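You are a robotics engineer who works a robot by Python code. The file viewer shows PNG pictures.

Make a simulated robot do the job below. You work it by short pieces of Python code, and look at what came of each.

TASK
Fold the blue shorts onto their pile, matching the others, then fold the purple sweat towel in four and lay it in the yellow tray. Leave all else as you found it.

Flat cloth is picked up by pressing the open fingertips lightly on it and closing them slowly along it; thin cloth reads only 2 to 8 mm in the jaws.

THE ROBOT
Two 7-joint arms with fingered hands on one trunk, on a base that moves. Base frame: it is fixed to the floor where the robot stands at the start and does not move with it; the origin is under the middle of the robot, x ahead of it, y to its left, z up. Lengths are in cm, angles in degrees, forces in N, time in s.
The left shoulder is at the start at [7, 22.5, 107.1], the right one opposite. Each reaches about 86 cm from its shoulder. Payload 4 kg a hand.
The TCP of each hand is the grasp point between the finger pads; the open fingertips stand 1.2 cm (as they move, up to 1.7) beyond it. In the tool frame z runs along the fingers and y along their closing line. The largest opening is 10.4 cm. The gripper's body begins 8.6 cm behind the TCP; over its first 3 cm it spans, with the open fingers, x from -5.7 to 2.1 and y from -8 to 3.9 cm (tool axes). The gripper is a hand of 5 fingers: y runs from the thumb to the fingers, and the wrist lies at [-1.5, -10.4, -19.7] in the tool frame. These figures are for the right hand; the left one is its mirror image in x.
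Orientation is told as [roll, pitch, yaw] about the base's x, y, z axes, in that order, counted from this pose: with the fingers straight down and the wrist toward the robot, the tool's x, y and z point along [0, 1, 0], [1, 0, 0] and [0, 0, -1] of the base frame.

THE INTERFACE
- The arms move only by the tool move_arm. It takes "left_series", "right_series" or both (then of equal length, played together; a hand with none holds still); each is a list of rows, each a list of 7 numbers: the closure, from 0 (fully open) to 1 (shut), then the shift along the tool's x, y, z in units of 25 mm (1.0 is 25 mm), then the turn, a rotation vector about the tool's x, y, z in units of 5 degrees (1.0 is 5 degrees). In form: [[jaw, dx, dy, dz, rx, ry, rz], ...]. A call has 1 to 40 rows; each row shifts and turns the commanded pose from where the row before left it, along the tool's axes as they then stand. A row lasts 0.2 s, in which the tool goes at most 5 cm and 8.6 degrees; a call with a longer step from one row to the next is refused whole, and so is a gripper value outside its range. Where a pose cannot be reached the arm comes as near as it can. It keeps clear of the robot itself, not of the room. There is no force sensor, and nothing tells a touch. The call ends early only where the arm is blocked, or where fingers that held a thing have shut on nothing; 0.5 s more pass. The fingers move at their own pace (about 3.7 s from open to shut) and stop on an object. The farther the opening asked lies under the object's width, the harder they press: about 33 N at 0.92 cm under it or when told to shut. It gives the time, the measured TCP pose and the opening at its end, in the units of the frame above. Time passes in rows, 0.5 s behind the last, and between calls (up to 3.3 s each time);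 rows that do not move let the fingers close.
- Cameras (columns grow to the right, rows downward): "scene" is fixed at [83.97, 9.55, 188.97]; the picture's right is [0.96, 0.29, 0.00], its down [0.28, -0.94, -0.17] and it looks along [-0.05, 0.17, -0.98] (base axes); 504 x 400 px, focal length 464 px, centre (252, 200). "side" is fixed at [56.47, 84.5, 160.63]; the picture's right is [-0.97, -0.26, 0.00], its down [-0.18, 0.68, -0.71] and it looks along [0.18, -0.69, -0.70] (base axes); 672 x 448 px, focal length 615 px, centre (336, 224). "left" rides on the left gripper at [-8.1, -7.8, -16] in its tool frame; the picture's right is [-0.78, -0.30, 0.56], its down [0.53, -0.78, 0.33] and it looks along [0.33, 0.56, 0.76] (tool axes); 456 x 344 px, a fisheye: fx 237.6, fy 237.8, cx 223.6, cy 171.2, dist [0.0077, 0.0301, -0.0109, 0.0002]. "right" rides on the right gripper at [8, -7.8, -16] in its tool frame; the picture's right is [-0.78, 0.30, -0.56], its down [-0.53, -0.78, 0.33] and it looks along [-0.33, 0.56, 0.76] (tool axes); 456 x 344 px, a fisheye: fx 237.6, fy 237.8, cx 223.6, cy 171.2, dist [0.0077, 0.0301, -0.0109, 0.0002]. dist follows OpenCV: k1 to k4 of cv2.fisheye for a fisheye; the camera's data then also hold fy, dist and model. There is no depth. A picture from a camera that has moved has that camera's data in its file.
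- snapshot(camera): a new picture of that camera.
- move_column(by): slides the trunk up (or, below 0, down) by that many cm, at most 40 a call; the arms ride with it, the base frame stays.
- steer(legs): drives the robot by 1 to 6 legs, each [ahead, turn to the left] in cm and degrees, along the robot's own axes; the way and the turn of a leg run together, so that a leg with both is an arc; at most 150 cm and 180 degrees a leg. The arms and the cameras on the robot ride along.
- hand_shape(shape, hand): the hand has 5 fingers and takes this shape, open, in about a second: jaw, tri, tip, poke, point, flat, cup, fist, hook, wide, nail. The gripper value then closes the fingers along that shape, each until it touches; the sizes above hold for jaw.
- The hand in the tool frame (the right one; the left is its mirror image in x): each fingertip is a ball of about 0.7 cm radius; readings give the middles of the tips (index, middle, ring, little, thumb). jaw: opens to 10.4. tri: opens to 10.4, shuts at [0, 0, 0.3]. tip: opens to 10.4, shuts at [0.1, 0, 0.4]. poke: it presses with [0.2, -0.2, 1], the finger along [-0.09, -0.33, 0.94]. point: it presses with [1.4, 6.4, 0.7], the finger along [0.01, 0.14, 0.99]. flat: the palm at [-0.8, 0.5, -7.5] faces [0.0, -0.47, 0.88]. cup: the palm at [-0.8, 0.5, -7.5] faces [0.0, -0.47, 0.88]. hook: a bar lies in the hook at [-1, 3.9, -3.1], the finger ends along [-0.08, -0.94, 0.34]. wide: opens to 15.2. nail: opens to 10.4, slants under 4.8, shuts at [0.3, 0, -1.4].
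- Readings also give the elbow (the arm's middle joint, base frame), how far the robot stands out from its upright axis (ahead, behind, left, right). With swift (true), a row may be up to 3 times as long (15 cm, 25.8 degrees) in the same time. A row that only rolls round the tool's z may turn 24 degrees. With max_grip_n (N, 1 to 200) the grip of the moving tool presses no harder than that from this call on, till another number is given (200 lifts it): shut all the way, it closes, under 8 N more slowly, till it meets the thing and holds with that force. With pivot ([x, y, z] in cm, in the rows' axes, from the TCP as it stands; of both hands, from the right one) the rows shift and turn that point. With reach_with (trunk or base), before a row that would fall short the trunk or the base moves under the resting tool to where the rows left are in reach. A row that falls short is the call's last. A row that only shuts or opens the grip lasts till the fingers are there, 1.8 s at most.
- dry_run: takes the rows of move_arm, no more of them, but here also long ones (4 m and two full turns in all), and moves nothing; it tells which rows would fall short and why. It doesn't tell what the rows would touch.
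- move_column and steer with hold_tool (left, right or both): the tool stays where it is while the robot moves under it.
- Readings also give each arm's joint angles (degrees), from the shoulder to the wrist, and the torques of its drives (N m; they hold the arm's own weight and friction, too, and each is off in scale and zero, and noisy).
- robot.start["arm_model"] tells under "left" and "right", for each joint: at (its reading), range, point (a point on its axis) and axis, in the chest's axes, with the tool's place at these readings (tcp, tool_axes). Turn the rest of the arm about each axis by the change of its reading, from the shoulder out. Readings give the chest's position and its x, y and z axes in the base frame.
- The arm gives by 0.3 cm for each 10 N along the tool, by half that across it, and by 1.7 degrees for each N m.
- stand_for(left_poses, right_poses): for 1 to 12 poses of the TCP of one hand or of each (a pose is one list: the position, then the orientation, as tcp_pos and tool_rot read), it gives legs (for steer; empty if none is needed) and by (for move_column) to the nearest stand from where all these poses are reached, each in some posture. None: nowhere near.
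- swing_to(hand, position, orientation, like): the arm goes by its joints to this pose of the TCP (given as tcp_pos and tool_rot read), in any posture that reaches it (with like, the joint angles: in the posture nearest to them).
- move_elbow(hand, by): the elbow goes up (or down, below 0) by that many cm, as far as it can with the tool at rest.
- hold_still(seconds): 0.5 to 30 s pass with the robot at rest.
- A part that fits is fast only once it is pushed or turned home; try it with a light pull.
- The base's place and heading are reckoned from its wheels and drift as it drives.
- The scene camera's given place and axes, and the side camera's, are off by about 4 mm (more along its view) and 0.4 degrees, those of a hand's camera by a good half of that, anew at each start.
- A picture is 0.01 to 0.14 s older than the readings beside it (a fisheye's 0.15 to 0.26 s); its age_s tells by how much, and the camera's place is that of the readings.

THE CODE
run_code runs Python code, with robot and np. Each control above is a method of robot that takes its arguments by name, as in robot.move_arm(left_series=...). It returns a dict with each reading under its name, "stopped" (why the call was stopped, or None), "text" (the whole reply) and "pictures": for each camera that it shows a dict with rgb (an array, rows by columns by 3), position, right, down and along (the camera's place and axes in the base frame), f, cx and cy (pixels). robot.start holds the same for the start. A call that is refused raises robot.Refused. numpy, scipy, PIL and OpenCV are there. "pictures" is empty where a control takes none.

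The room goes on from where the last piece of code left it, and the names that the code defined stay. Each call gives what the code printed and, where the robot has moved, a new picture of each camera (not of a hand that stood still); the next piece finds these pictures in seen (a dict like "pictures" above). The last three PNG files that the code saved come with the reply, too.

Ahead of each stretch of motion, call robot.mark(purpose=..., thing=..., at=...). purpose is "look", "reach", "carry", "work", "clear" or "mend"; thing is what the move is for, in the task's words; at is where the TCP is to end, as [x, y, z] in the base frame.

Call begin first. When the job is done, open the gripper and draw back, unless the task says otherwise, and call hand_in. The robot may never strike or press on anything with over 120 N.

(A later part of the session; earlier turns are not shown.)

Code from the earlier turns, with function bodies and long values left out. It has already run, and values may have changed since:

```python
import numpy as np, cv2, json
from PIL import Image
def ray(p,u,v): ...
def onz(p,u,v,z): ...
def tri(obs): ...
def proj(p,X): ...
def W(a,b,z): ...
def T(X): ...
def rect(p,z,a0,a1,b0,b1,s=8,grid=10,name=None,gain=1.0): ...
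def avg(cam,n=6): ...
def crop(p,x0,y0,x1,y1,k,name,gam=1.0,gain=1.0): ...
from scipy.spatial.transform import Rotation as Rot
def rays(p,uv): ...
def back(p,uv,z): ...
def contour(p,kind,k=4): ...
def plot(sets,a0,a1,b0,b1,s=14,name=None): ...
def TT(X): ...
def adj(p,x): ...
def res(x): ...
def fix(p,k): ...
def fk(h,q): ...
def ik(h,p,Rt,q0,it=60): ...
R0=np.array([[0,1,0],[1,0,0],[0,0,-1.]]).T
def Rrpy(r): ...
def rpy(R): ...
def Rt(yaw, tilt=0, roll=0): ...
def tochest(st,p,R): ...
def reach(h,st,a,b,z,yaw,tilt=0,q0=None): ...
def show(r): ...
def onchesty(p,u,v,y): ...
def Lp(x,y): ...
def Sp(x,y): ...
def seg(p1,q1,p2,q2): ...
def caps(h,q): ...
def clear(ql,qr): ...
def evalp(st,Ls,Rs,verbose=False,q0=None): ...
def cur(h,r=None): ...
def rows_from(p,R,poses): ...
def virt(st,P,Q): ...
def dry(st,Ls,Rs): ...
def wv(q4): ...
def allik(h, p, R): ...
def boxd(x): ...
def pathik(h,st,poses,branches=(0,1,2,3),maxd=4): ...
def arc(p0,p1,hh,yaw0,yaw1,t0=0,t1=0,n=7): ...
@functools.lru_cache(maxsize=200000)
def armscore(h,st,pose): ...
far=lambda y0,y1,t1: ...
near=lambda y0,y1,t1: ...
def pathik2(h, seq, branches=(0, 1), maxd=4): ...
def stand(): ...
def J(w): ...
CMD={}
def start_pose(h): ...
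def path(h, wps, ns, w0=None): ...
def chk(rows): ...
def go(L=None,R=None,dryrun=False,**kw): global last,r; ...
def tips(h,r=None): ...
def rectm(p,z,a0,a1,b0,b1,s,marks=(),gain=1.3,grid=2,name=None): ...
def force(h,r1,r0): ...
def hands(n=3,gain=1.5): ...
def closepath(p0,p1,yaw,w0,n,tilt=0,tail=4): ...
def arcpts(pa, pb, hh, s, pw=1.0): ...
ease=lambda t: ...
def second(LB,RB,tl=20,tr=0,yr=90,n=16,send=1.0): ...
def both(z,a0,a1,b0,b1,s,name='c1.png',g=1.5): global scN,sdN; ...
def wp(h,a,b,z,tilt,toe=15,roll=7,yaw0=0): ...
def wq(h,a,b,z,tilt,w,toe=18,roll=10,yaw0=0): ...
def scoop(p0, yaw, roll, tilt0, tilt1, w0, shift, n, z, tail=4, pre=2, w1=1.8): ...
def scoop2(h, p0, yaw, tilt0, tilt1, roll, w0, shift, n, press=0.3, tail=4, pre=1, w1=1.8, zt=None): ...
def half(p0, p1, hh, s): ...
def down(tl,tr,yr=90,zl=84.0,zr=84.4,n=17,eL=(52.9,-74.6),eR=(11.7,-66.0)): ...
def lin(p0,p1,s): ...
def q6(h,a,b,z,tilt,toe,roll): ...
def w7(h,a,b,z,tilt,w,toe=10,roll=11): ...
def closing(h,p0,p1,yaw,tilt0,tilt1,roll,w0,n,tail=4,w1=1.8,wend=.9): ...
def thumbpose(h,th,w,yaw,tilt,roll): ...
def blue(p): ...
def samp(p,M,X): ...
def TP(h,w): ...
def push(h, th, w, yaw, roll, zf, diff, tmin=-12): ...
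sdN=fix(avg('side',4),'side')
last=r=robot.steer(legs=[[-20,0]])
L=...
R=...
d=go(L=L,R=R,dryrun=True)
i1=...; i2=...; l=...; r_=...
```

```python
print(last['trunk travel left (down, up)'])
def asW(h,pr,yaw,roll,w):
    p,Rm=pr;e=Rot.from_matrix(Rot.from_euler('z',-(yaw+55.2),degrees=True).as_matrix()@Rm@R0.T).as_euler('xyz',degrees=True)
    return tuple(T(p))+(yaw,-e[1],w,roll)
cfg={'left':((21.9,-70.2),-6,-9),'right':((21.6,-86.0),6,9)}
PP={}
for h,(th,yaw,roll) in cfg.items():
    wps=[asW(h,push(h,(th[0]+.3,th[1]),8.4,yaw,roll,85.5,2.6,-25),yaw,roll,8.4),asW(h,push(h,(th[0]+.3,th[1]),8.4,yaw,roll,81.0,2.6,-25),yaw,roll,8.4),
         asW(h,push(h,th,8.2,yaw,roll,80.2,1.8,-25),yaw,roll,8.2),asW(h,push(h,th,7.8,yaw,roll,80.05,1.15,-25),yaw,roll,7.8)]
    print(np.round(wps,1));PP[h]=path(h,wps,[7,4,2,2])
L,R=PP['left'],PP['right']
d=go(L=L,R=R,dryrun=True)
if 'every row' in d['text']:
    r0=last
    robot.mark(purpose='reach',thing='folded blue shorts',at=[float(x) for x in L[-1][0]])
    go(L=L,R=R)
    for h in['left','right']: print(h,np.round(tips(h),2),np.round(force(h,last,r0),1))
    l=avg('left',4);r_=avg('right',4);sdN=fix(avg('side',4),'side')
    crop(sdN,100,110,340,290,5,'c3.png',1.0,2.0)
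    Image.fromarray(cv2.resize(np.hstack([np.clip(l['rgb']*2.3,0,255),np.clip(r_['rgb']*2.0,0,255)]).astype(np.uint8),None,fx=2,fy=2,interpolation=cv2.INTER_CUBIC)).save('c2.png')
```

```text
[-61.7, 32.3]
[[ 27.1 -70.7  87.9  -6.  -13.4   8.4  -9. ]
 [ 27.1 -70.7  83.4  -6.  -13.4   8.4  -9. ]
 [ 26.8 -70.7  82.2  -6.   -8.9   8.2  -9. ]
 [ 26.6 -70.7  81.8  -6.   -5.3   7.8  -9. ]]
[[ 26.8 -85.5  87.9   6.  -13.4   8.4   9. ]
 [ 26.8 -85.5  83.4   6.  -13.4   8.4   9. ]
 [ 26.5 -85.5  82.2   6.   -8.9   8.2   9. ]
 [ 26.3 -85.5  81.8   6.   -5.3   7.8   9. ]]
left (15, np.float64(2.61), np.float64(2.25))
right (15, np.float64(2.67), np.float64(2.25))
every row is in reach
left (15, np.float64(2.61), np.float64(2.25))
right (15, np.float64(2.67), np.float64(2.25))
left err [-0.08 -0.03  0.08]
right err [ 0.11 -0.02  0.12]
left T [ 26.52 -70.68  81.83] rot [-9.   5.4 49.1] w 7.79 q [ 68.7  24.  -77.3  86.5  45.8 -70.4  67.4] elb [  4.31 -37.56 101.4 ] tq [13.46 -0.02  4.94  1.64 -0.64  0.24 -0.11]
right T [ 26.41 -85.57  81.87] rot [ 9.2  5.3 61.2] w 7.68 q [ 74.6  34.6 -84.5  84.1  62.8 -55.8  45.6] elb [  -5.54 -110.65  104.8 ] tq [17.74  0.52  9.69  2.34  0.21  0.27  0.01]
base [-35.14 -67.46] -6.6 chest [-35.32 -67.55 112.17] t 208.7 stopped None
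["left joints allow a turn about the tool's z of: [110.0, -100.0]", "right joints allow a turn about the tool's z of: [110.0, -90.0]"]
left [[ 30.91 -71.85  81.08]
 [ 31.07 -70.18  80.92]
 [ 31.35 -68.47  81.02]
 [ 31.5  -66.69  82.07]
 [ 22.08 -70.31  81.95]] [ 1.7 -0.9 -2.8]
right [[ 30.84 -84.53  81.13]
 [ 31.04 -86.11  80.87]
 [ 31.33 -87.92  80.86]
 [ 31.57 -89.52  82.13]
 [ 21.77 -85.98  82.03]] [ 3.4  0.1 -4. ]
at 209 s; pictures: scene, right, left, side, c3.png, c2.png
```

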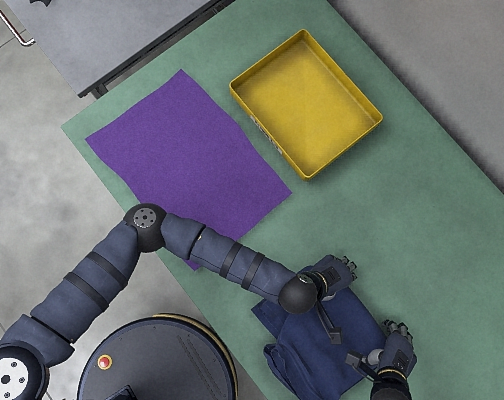

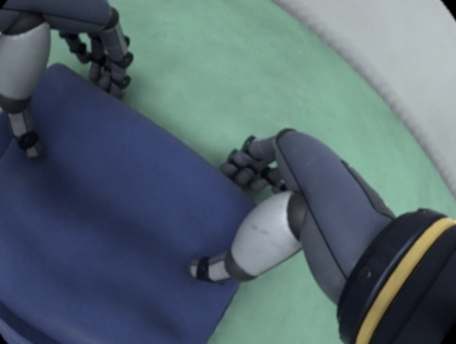

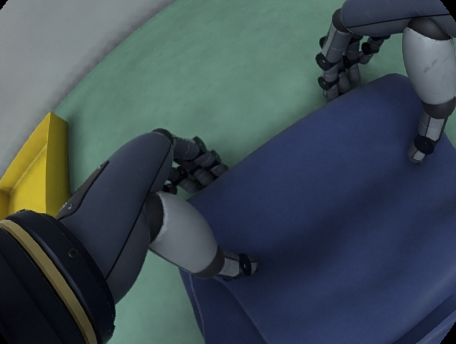

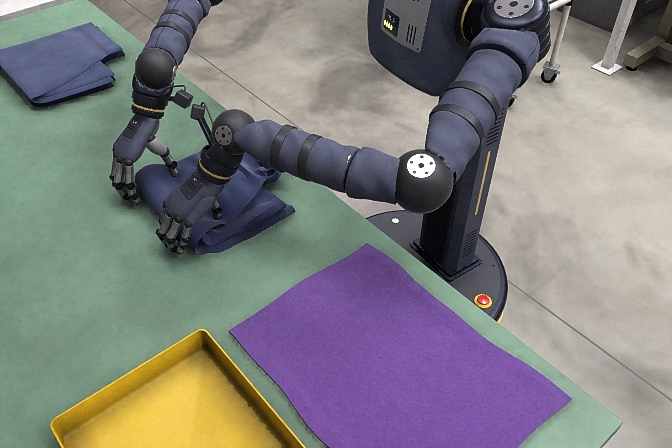

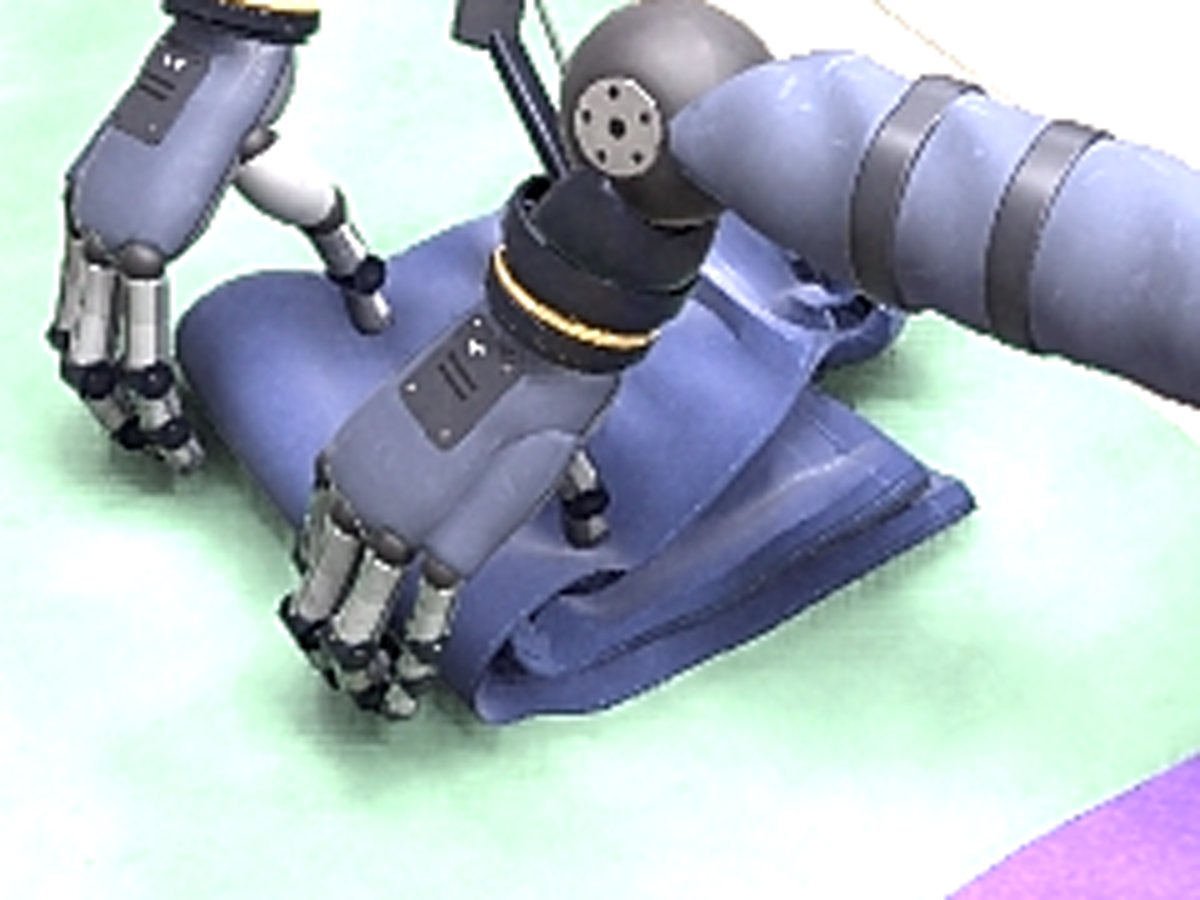

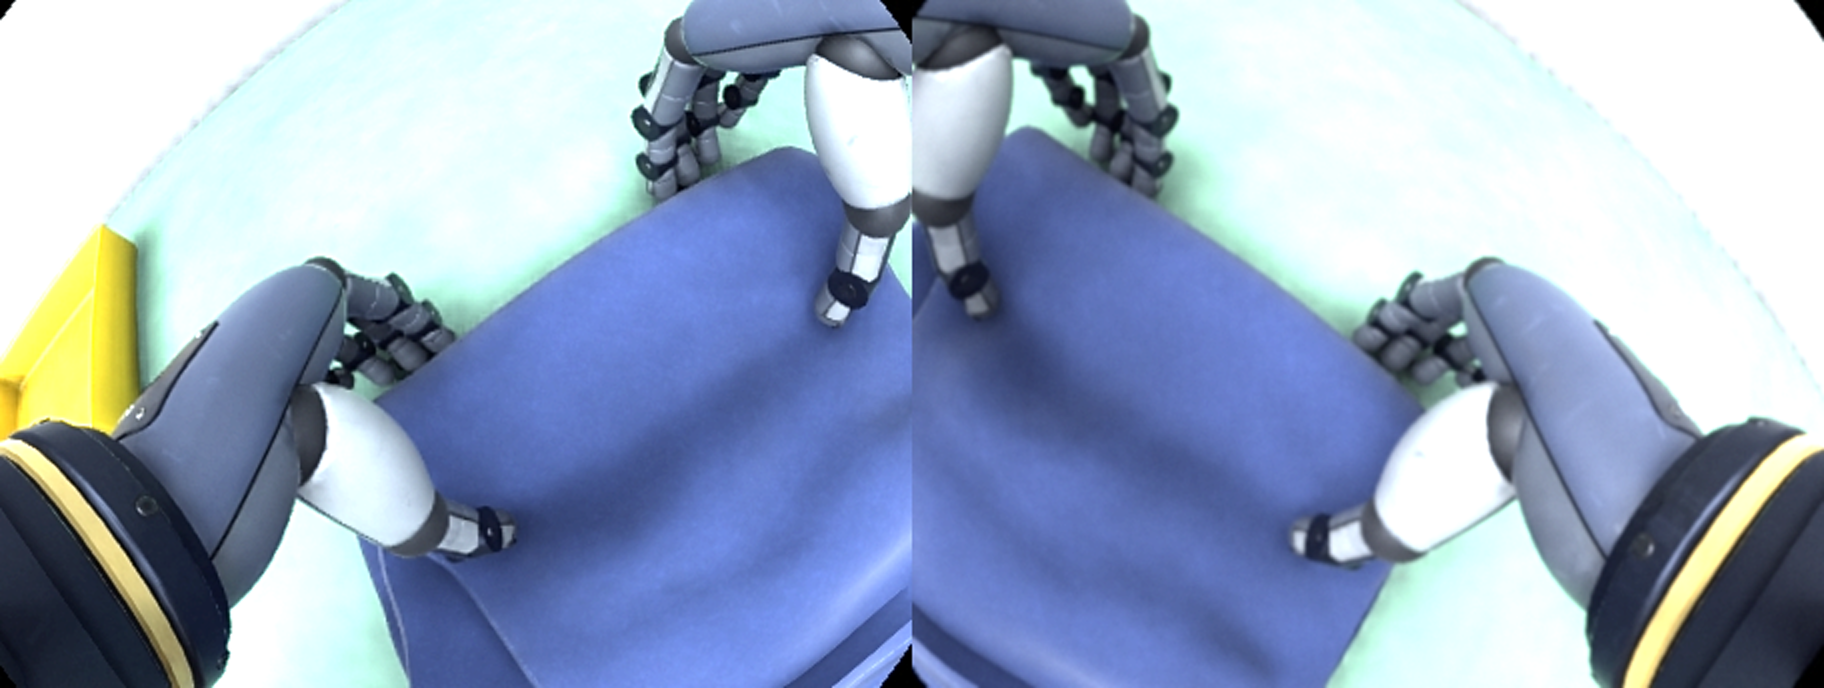

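```python
PP={}
for h,(th,yaw,roll) in cfg.items():
    ps=[]
    for w in np.linspace(7.8,2.2,14)[1:]:
        ps.append(push(h,th,w,yaw,roll,80.02,1.15,-20)+(J(w),))
    for k,w in enumerate([1.8,1.5,1.3,1.2]):
        ps.append(push(h,(th[0]-.1*k,th[1]),w,yaw,roll,80.1+.1*k,1.15,-20)+(1.0,))
    e=T(ps[-1][0]);print(e)
    for k,dz in enumerate([.8,2,3.5,5,6.5]):
        ps.append((W(e[0]-.35*dz,e[1],e[2]+dz),Rt(yaw,-20+1.5*(k+1),roll),1.0))
    PP[h]=ps
L,R=PP['left'],PP['right']
d=go(L=L,R=R,dryrun=True)
if 'every row' in d['text']:
    robot.mark(purpose='carry',thing='folded blue shorts',at=[float(x) for x in L[-1][0]])
    go(L=L,R=R)
    for h in['left','right']: print(h,np.round(tips(h),2))
    l=avg('left',4);r_=avg('right',4);sdN=fix(avg('side',4),'side')
    crop(sdN,100,100,340,280,5,'c3.png',1.0,2.0)
    Image.fromarray(cv2.resize(np.hstack([np.clip(l['rgb']*2.3,0,255),np.clip(r_['rgb']*2.0,0,255)]).astype(np.uint8),None,fx=2,fy=2,interpolation=cv2.INTER_CUBIC)).save('c2.png')
```

```text
[ 23.03 -70.31  82.08]
[ 22.73 -85.89  82.08]
left (22, np.float64(1.59), np.float64(1.6))
right (22, np.float64(1.59), np.float64(1.6))
every row is in reach
left (22, np.float64(1.59), np.float64(1.6))
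right (22, np.float64(1.59), np.float64(1.6))
left err [ 0.05 -0.05 -0.08]
right err [ 0.06 -0.03 -0.05]
left T [ 20.81 -70.36  88.5 ] rot [-9.  12.4 49.2] w 0.0 q [ 73.9  26.3 -73.5  97.   56.6 -84.1  70.8] elb [  4.81 -36.36 104.3 ] tq [14.03  0.51  5.74  1.28 -0.7   0.08 -0.05]
right T [ 20.51 -85.92  88.53] rot [ 9.2 12.4 61.2] w 0.0 q [ 81.2  40.  -82.3  95.9  71.8 -69.4  48.6] elb [  -6.93 -113.2   108.4 ] tq [19.05  1.45 11.68  0.79 -0.18  0.23 -0.17]
base [-35.14 -67.46] -6.6 chest [-35.26 -67.53 112.16] t 213.8 stopped None
["left joints allow a turn about the tool's z of: [140.0, -120.0]", "right joints allow a turn about the tool's z of: [130.0, -120.0]"]
left [[ 21.07 -71.08  88.01]
 [ 20.98 -69.32  87.85]
 [ 21.   -67.62  87.99]
 [ 21.57 -66.03  88.97]
 [ 19.04 -70.34  88.56]]
right [[ 20.88 -85.2   88.01]
 [ 20.81 -87.06  87.79]
 [ 20.86 -88.64  87.86]
 [ 21.26 -90.27  88.95]
 [ 19.22 -86.03  88.41]]
at 214 s; pictures: scene, right, left, side, c3.png, c2.png
```

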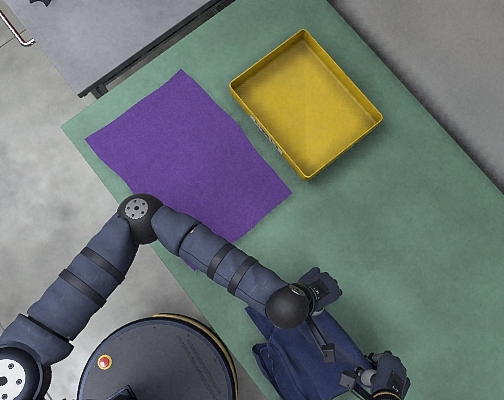

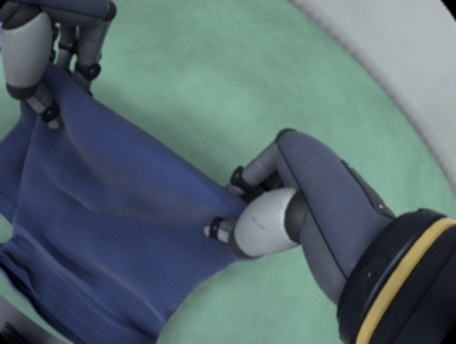

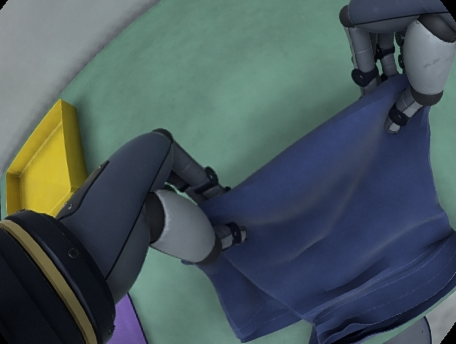

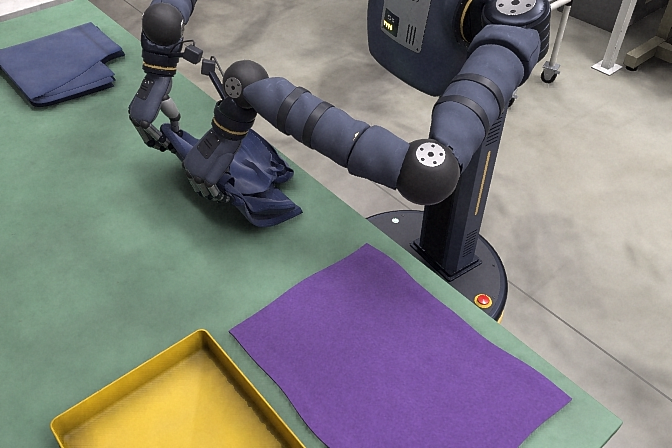

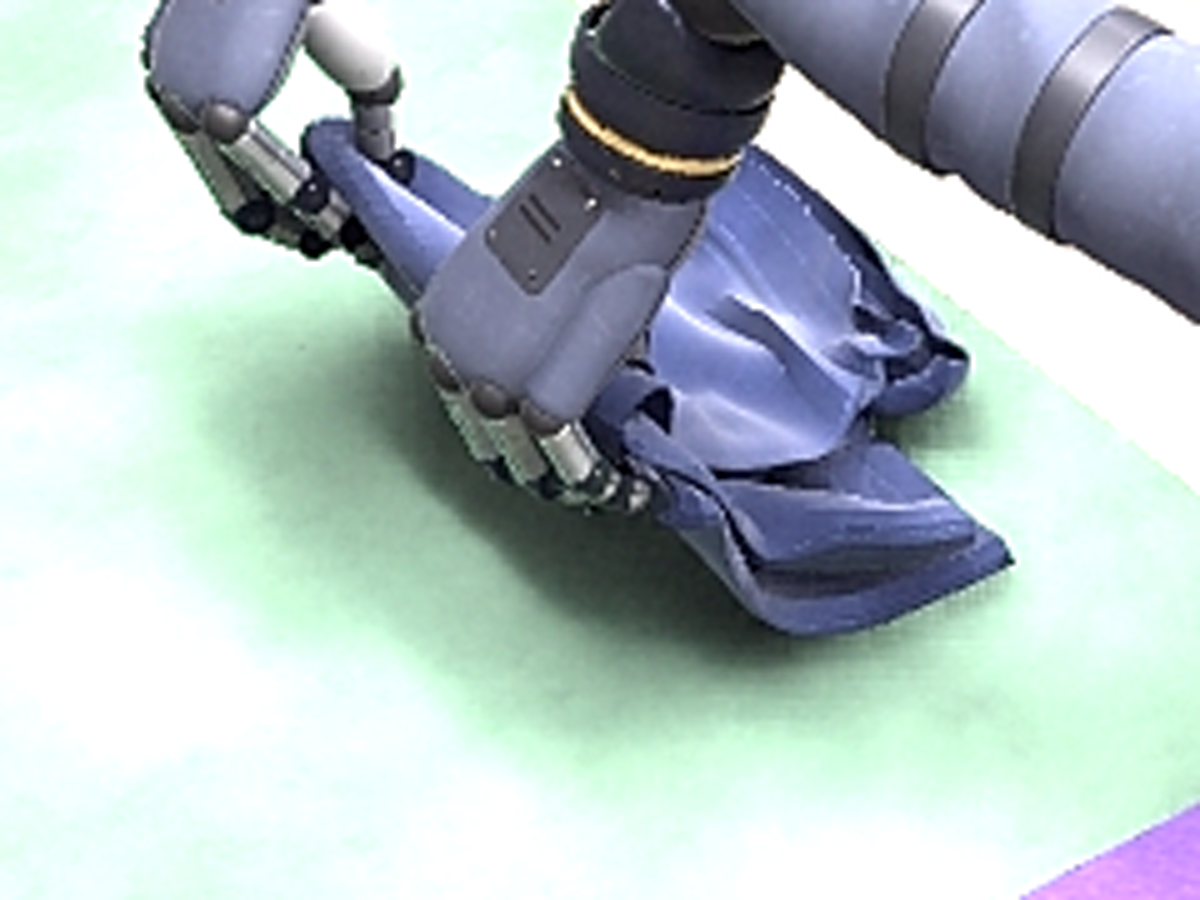

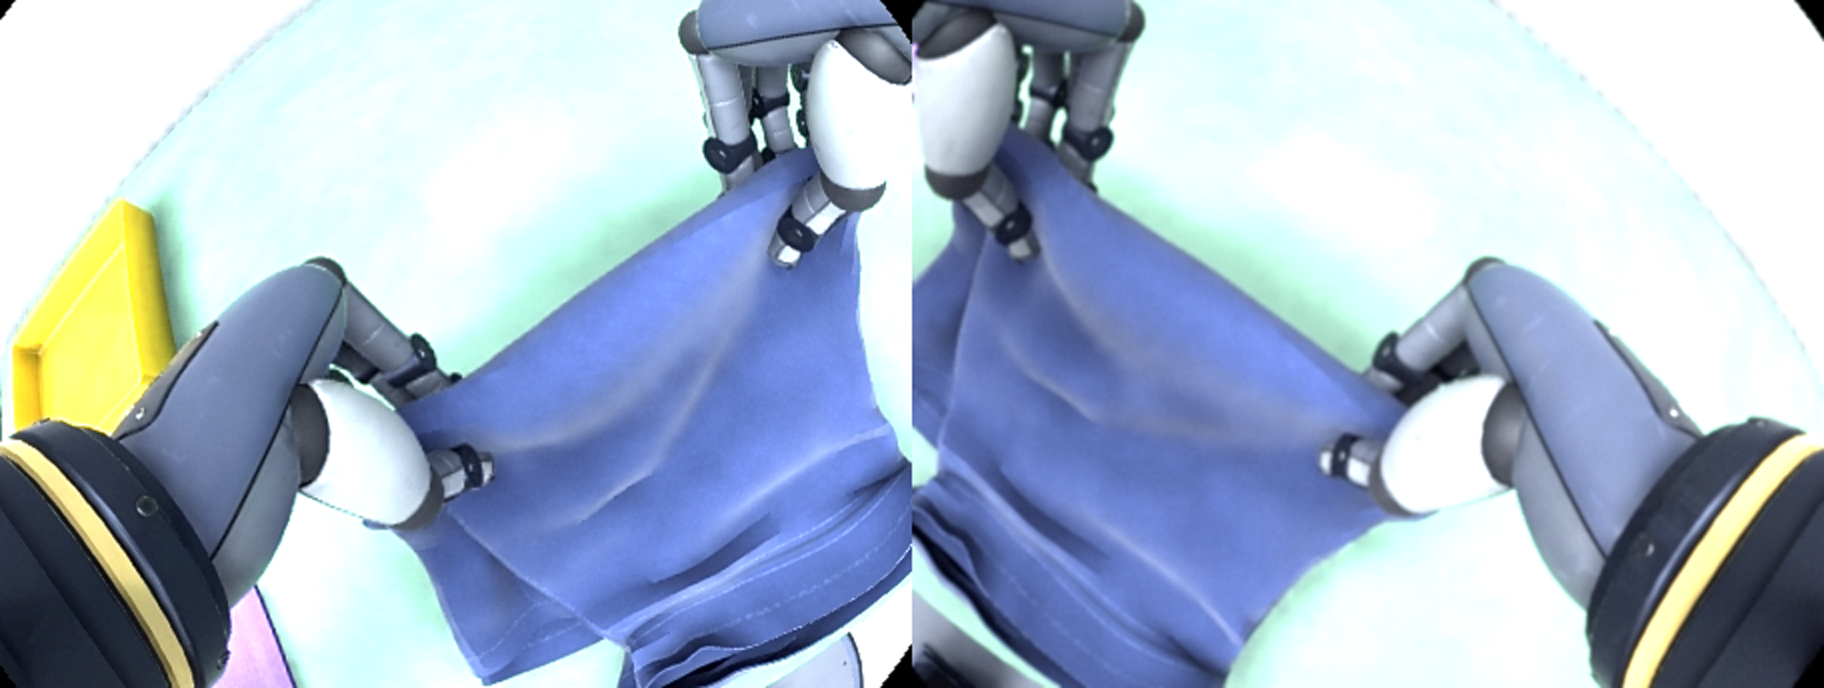

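```python
lA,rA=l,r_
L=path('left',[w7('left',17.5,-70.2,95.5,0,0,6,9)],[7])
R=path('right',[w7('right',17.3,-86.0,95.5,0,0,6,9)],[7])
d=go(L=L,R=R,dryrun=True)
if 'every row' in d['text']:
    robot.mark(purpose='carry',thing='folded blue shorts',at=[float(x) for x in L[-1][0]])
    go(L=L,R=R)
    for h in['left','right']: print(h,last[h+'_fingertips'])
    l=avg('left',4);r_=avg('right',4);sdN=fix(avg('side',4),'side')
    crop(sdN,100,70,340,270,5,'c3.png',1.0,2.0)
    Image.fromarray(cv2.resize(np.hstack([np.clip(l['rgb']*2.3,0,255),np.clip(r_['rgb']*2.0,0,255)]).astype(np.uint8),None,fx=2,fy=2,interpolation=cv2.INTER_CUBIC)).save('c2.png')
```

```text
left (7, np.float64(1.09), np.float64(1.79))
right (7, np.float64(1.09), np.float64(1.79))
every row is in reach
left (7, np.float64(1.09), np.float64(1.79))
right (7, np.float64(1.09), np.float64(1.79))
left err [ 0.04 -0.07 -0.08]
right err [ 0.06  0.02 -0.03]
left T [ 17.54 -70.27  95.42] rot [-9.1  0.1 49.4] w 0.0 q [ 78.8  29.6 -72.5 113.7  50.3 -90.3  80.8] elb [  4.83 -34.64 106.9 ] tq [13.34  1.    5.72  0.76 -1.34 -0.23 -0.06]
right T [ 17.36 -85.98  95.47] rot [ 9.   0.  61.2] w 0.0 q [ 85.2  48.9 -79.2 113.8  64.7 -69.2  58.2] elb [ -10.5  -116.66  110.5 ] tq [17.46  2.81 11.43 -0.05 -0.52  0.09 -0.17]
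base [-35.14 -67.46] -6.6 chest [-35.25 -67.55 112.07] t 216.0 stopped None
["left joints allow a turn about the tool's z of: [220.0, -110.0]", "right joints allow a turn about the tool's z of: [150.0, -200.0]"]
left [[-0.57, 0.44, 0.37], [1.18, 0.16, 0.42], [2.79, 0.02, 0.08], [4.25, 0.2, -1.2], [-0.11, -1.73, 0.34]]
right [[0.64, 0.56, 0.53], [-1.17, 0.48, 0.54], [-2.81, 0.2, 0.2], [-4.27, 0.19, -1.17], [-0.04, -1.24, 0.39]]
at 216 s; pictures: scene, right, left, side, c3.png, c2.png
```

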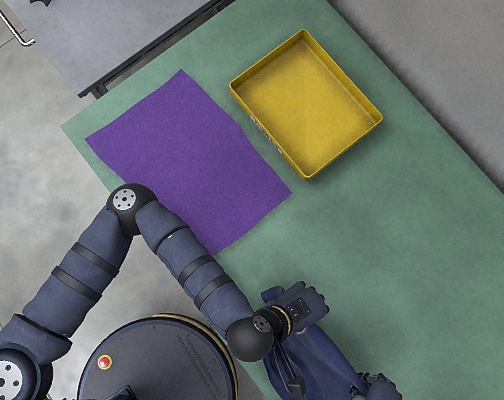

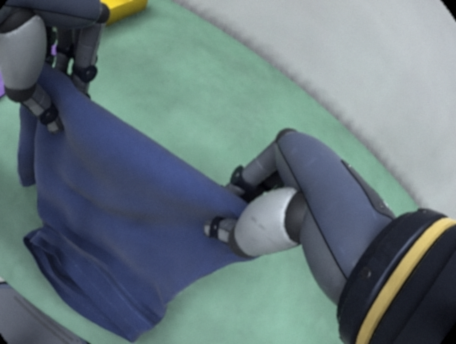

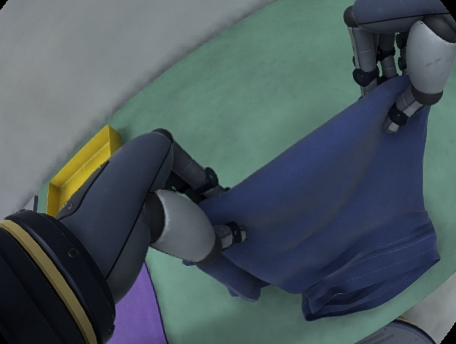

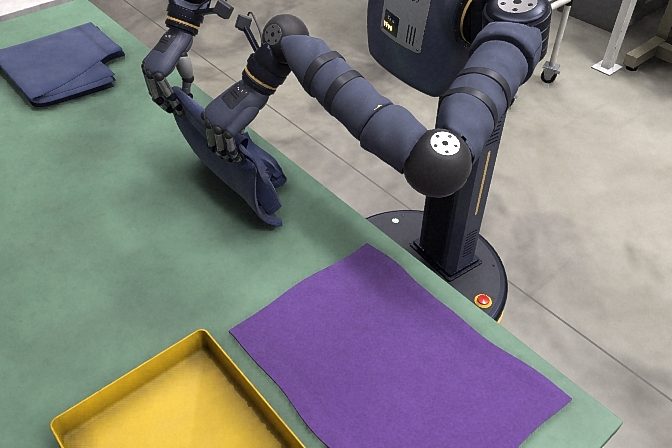

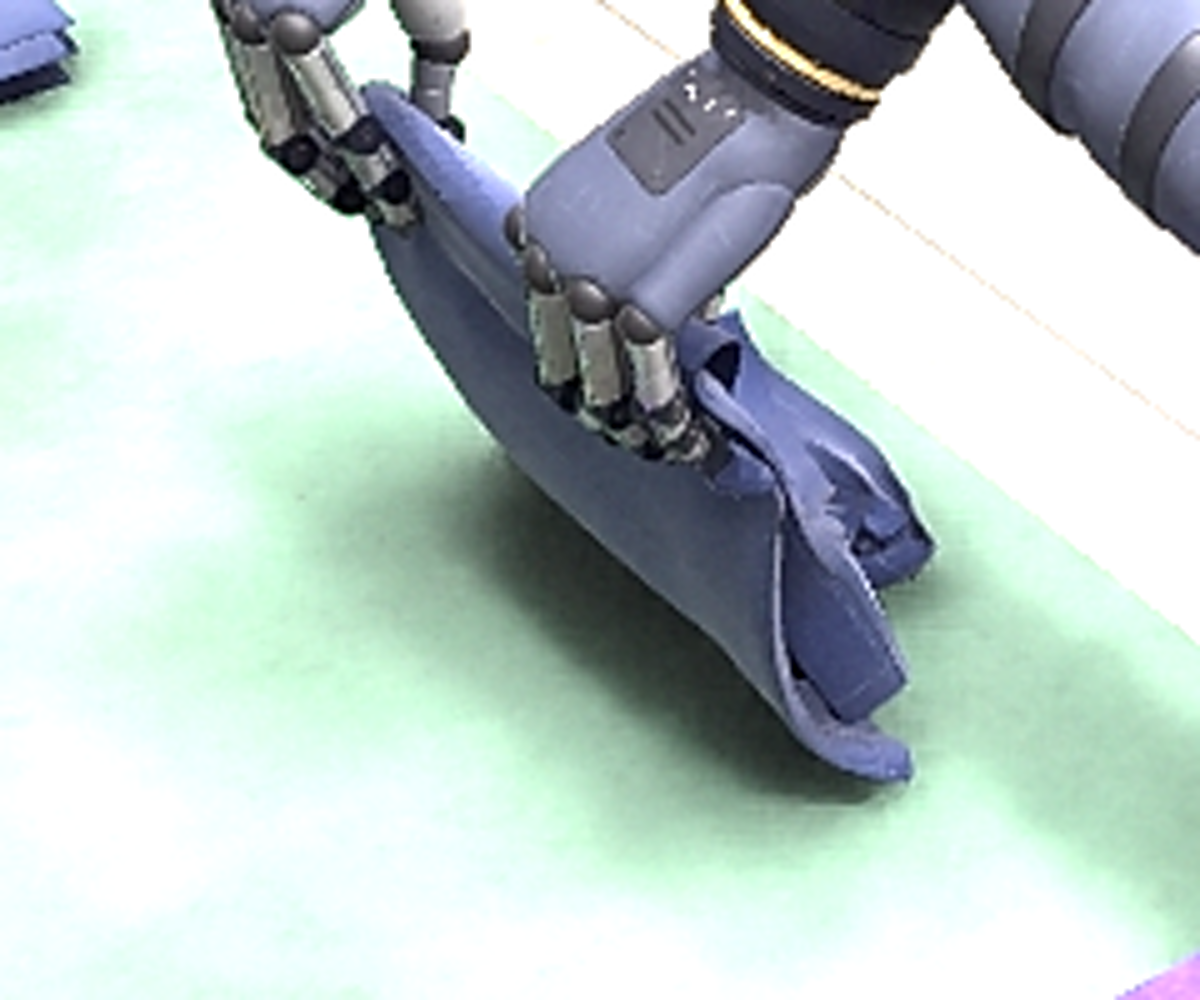

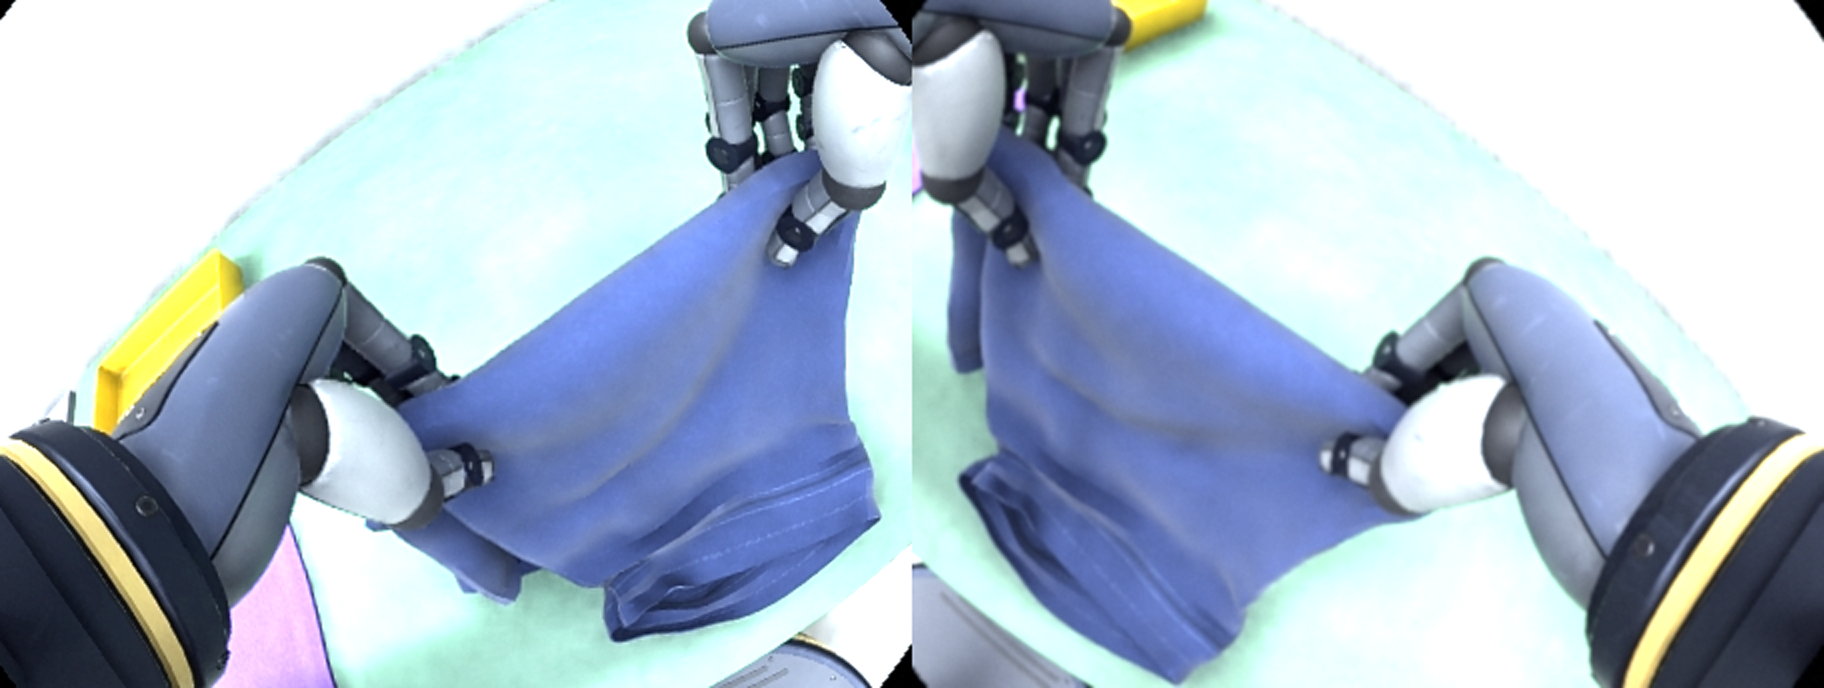

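```python
for zc in (125,):
  for hd,ba,bb in [(0,-24,-146),(-15,-24,-134),(-30,-22,-122),(-30,-24,-126),(-40,-22,-116),(-45,-20,-112),(-45,-22,-116),(-55,-20,-108),(-60,-20,-104)]:
    st=(ba,bb,hd,zc);out=[]
    for h,b in(('left',-138),('right',-153.8)):
        ps=[q6(h,9,b,108,0,6,9),q6(h,15,b,99,-8,6,9),q6(h,22,b,91,-20,6,9),q6(h,27.5,b,85.3,-35,6,9),q6(h,35,b,87,-35,6,9),q6(h,35,b,97,-20,6,9)]
        out.append(pathik(h,st,ps,(0,)))
    print(st,out[0][0],out[1][0],[tuple(map(float,clear(a,b))) for a,b in zip(out[0][1],out[1][1])] if out[0][1] and out[1][1] else None)
print(last['stands out'])
pp=fix(avg('side',6),'side')
rect(pp,82.7,0,45,-170,-120,16,grid=5,name='c1.png',gain=1.8)
```

```text
(-24, -146, 0, 125) -99 -99 None
(-24, -134, -15, 125) -4.5 -2.4 [(1.7, 6.4), (1.2, 10.6), (0.3, 10.4), (-0.7, 8.0), (-0.7, 5.7), (0.3, 8.6)]
(-22, -122, -30, 125) 6.2 -99 None
(-24, -126, -30, 125) -0.7 -99 None
(-22, -116, -40, 125) 11.1 -99 None
(-20, -112, -45, 125) 15.2 -99 None
(-22, -116, -45, 125) 7.5 -99 None
(-20, -108, -55, 125) 13.1 -99 None
(-20, -104, -60, 125) 15.0 -99 None
[59.0, 27.0, 44.0, 53.0]
at 216 s; pictures: c1.png
```

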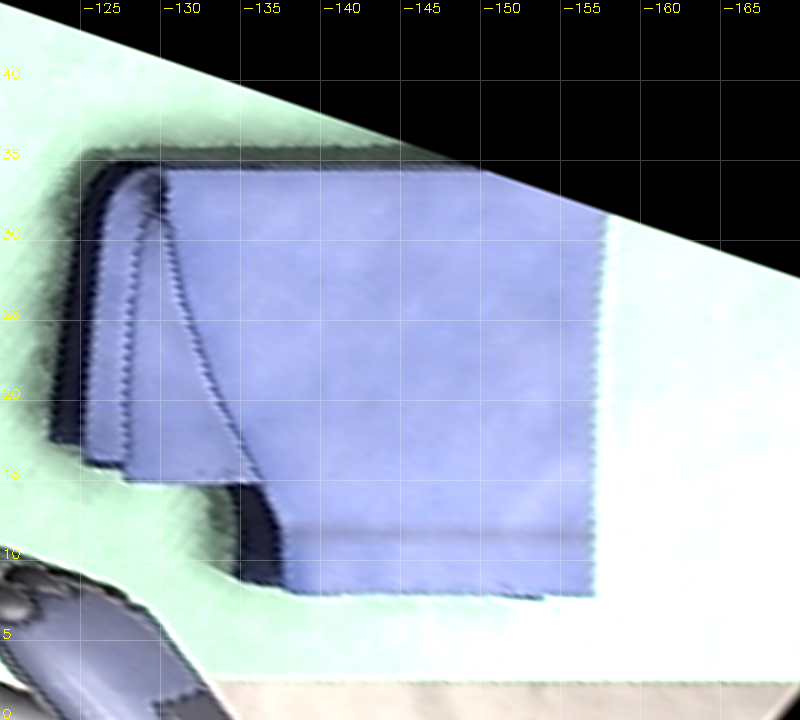

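```python
print([ (j['range']) for j in robot.start['arm_model']['left']['joints']] if 'joints' in robot.start['arm_model']['left'] else robot.start['arm_model']['left'])
res=[]
for zc in (118,122,125):
  for hd,ba,bb in [(0,-30,-146),(0,-33,-146),(-15,-28,-134),(-15,-31,-134),(-15,-28,-138),(-30,-25,-122),(-30,-25,-128),(-30,-28,-128),(-30,-28,-134),(-45,-22,-122),(-45,-25,-128)]:
    st=(ba,bb,hd,zc);out=[]
    for h,b in(('left',-138),('right',-153.8)):
        ps=[q6(h,11,b,106,0,6,9),q6(h,16,b,99,-8,6,9),q6(h,22,b,91,-20,6,9),q6(h,27.5,b,85.3,-30,6,9),q6(h,33,b,87,-30,6,9),q6(h,33,b,95,-15,6,9)]
        out.append(pathik(h,st,ps,(0,)))
    print(st,out[0][0],out[1][0],min(float(clear(a,b)[1]) for a,b in zip(out[0][1],out[1][1])) if out[0][1] and out[1][1] else None)
```

```text
{'at': [62.72, 121.78, -45.72, 130.31, 103.51, -60.36, 17.5], 'range': [[-66.0, 170.0], [-23.0, 147.0], [-147.0, 147.0], [2.0, 144.0], [-164.0, 164.0], [-115.0, 115.0], [-172.0, 172.0]], 'point': [[6.99, 15.48, 0.01], [6.99, 22.48, 0.01], [2.35, 30.89, 2.4], [-6.74, 51.28, 8.67], [3.18, 50.46, 10.51], [23.4, 44.93, 12.71], [26.71, 44.93, 8.32]], 'axis': [[0.0, -1.0, -0.0002], [0.4582, -0.0002, 0.8888], [0.4682, -0.85, -0.2415], [0.1994, 0.3679, -0.9082], [-0.9593, 0.2623, -0.1044], [-0.2409, -0.9534, -0.1818], [-0.6024, 0.0, 0.7982]], 'slides': [False, False, False, False, False, False, False], 'tcp': [33.85, 43.44, -7.01], 'tool_axes': [[0.0009, 1.0, 0.0008], [1.0, -0.0009, 0.0007], [0.0007, 0.0008, -1.0]]}
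(-30, -146, 0, 118) 6.1 6.2 8.3
(-33, -146, 0, 118) 11.6 11.7 7.4
(-28, -134, -15, 118) 4.1 11.0 6.7
(-31, -134, -15, 118) 8.1 -99 None
(-28, -138, -15, 118) -1.1 11.0 6.2
(-25, -122, -30, 118) 10.1 -99 None
(-25, -128, -30, 118) -0.5 -99 None
(-28, -128, -30, 118) 2.0 -99 None
(-28, -134, -30, 118) -99 -99 None
(-22, -122, -45, 118) -1.8 -99 None
(-25, -128, -45, 118) -99 -99 None
(-30, -146, 0, 122) 4.5 4.7 8.0
(-33, -146, 0, 122) 10.1 10.2 7.0
(-28, -134, -15, 122) 2.5 9.5 6.2
(-31, -134, -15, 122) 6.6 -99 None
(-28, -138, -15, 122) -2.8 9.5 5.7
(-25, -122, -30, 122) 8.6 -99 None
(-25, -128, -30, 122) -2.2 -99 None
(-28, -128, -30, 122) 0.4 -99 None
(-28, -134, -30, 122) -99 -99 None
(-22, -122, -45, 122) -3.6 -99 None
(-25, -128, -45, 122) -99 -99 None
(-30, -146, 0, 125) 4.1 4.3 7.6
(-33, -146, 0, 125) 8.9 8.7 6.5
(-28, -134, -15, 125) 2.1 7.1 5.7
(-31, -134, -15, 125) 6.2 -99 None
(-28, -138, -15, 125) -3.3 6.5 5.1
(-25, -122, -30, 125) 8.3 -99 None
(-25, -128, -30, 125) -2.7 -99 None
(-28, -128, -30, 125) -0.1 -99 None
(-28, -134, -30, 125) -99 -99 None
(-22, -122, -45, 125) -4.1 -99 None
(-25, -128, -45, 125) -99 -99 None
at 216 s; pictures: none, as the robot has not moved
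```

```python
def w7y(h,a,b,z,tilt,w,toe,roll,y0):
    s=1 if h=='right' else -1
    return (a,b,z,y0+s*toe,tilt,w,s*roll)
L=path('left',[w7y('left',9.1,-64.2,100.3,0,0,6,9,-2.6)],[8])
R=path('right',[w7y('right',8.3,-80.0,100.3,0,0,6,9,-2.6)],[8])
d=go(L=L,R=R,dryrun=True)
if 'every row' in d['text']:
    robot.mark(purpose='carry',thing='folded blue shorts',at=[float(x) for x in W(8.3,-80,108)])
    go(L=L,R=R)
    last=r=robot.move_column(by=8);CMD.clear();show(r)
    for h in['left','right']: print(h,last[h+'_fingertips'])
    l=avg('left',4);r_=avg('right',4);sdN=fix(avg('side',4),'side')
    crop(sdN,170,40,410,260,5,'c3.png',1.0,2.0)
    Image.fromarray(cv2.resize(np.hstack([np.clip(l['rgb']*2.3,0,255),np.clip(r_['rgb']*2.0,0,255)]).astype(np.uint8),None,fx=2,fy=2,interpolation=cv2.INTER_CUBIC)).save('c2.png')
```

```text
left (8, np.float64(1.42), np.float64(0.33))
right (8, np.float64(1.48), np.float64(0.33))
every row is in reach
left (8, np.float64(1.42), np.float64(0.33))
right (8, np.float64(1.48), np.float64(0.33))
left err [ 0.07  0.   -0.09]
right err [ 0.1   0.04 -0.07]
left T [  9.17 -64.2  100.21] rot [-9.1 -0.1 46.9] w 0.0 q [ 81.4  40.2 -64.3 133.5  61.5 -98.8  85. ] elb [  2.39 -29.03 109.  ] tq [11.08  0.89  4.88 -0.37 -1.02 -0.26 -0.07]
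right T [  8.4  -79.96 100.23] rot [ 8.8 -0.1 58.9] w 0.0 q [ 92.9  44.3 -77.3 130.6  66.8 -83.4  79.3] elb [  -8.48 -115.01  113.8 ] tq [14.85  0.76  9.53 -0.76 -0.62 -0.02 -0.2 ]
base [-35.14 -67.46] -6.6 chest [-35.23 -67.51 112.13] t 218.3 stopped None
["left joints allow a turn about the tool's z of: [240.0, -130.0]", "right joints allow a turn about the tool's z of: [140.0, -230.0]"]
left T [  9.21 -64.29 108.08] rot [-9.1  0.1 46.8] w 0.0 q [ 81.8  40.4 -65.  133.5  61.6 -98.2  85.2] elb [  2.39 -29.03 117.2 ] tq [11.22  0.82  5.09 -0.6  -1.01 -0.24 -0.13]
right T [  8.49 -80.05 108.1 ] rot [ 8.9  0.1 58.5] w 0.0 q [ 92.7  44.3 -77.3 130.5  66.8 -83.6  79.6] elb [  -8.48 -115.01  121.8 ] tq [15.8   1.2  10.71 -0.81 -0.57 -0.01 -0.11]
base [-35.14 -67.46] -6.6 chest [-35.19 -67.54 120.13] t 220.2 stopped None
left [[-0.69, 0.44, 0.5], [1.18, 0.16, 0.42], [2.79, 0.02, 0.08], [4.25, 0.2, -1.2], [-0.19, -1.61, 0.39]]
right [[0.7, 0.64, 0.48], [-1.17, 0.48, 0.54], [-2.81, 0.2, 0.2], [-4.27, 0.19, -1.17], [-0.04, -1.24, 0.39]]
at 223 s; pictures: scene, right, left, side, c3.png, c2.png
```

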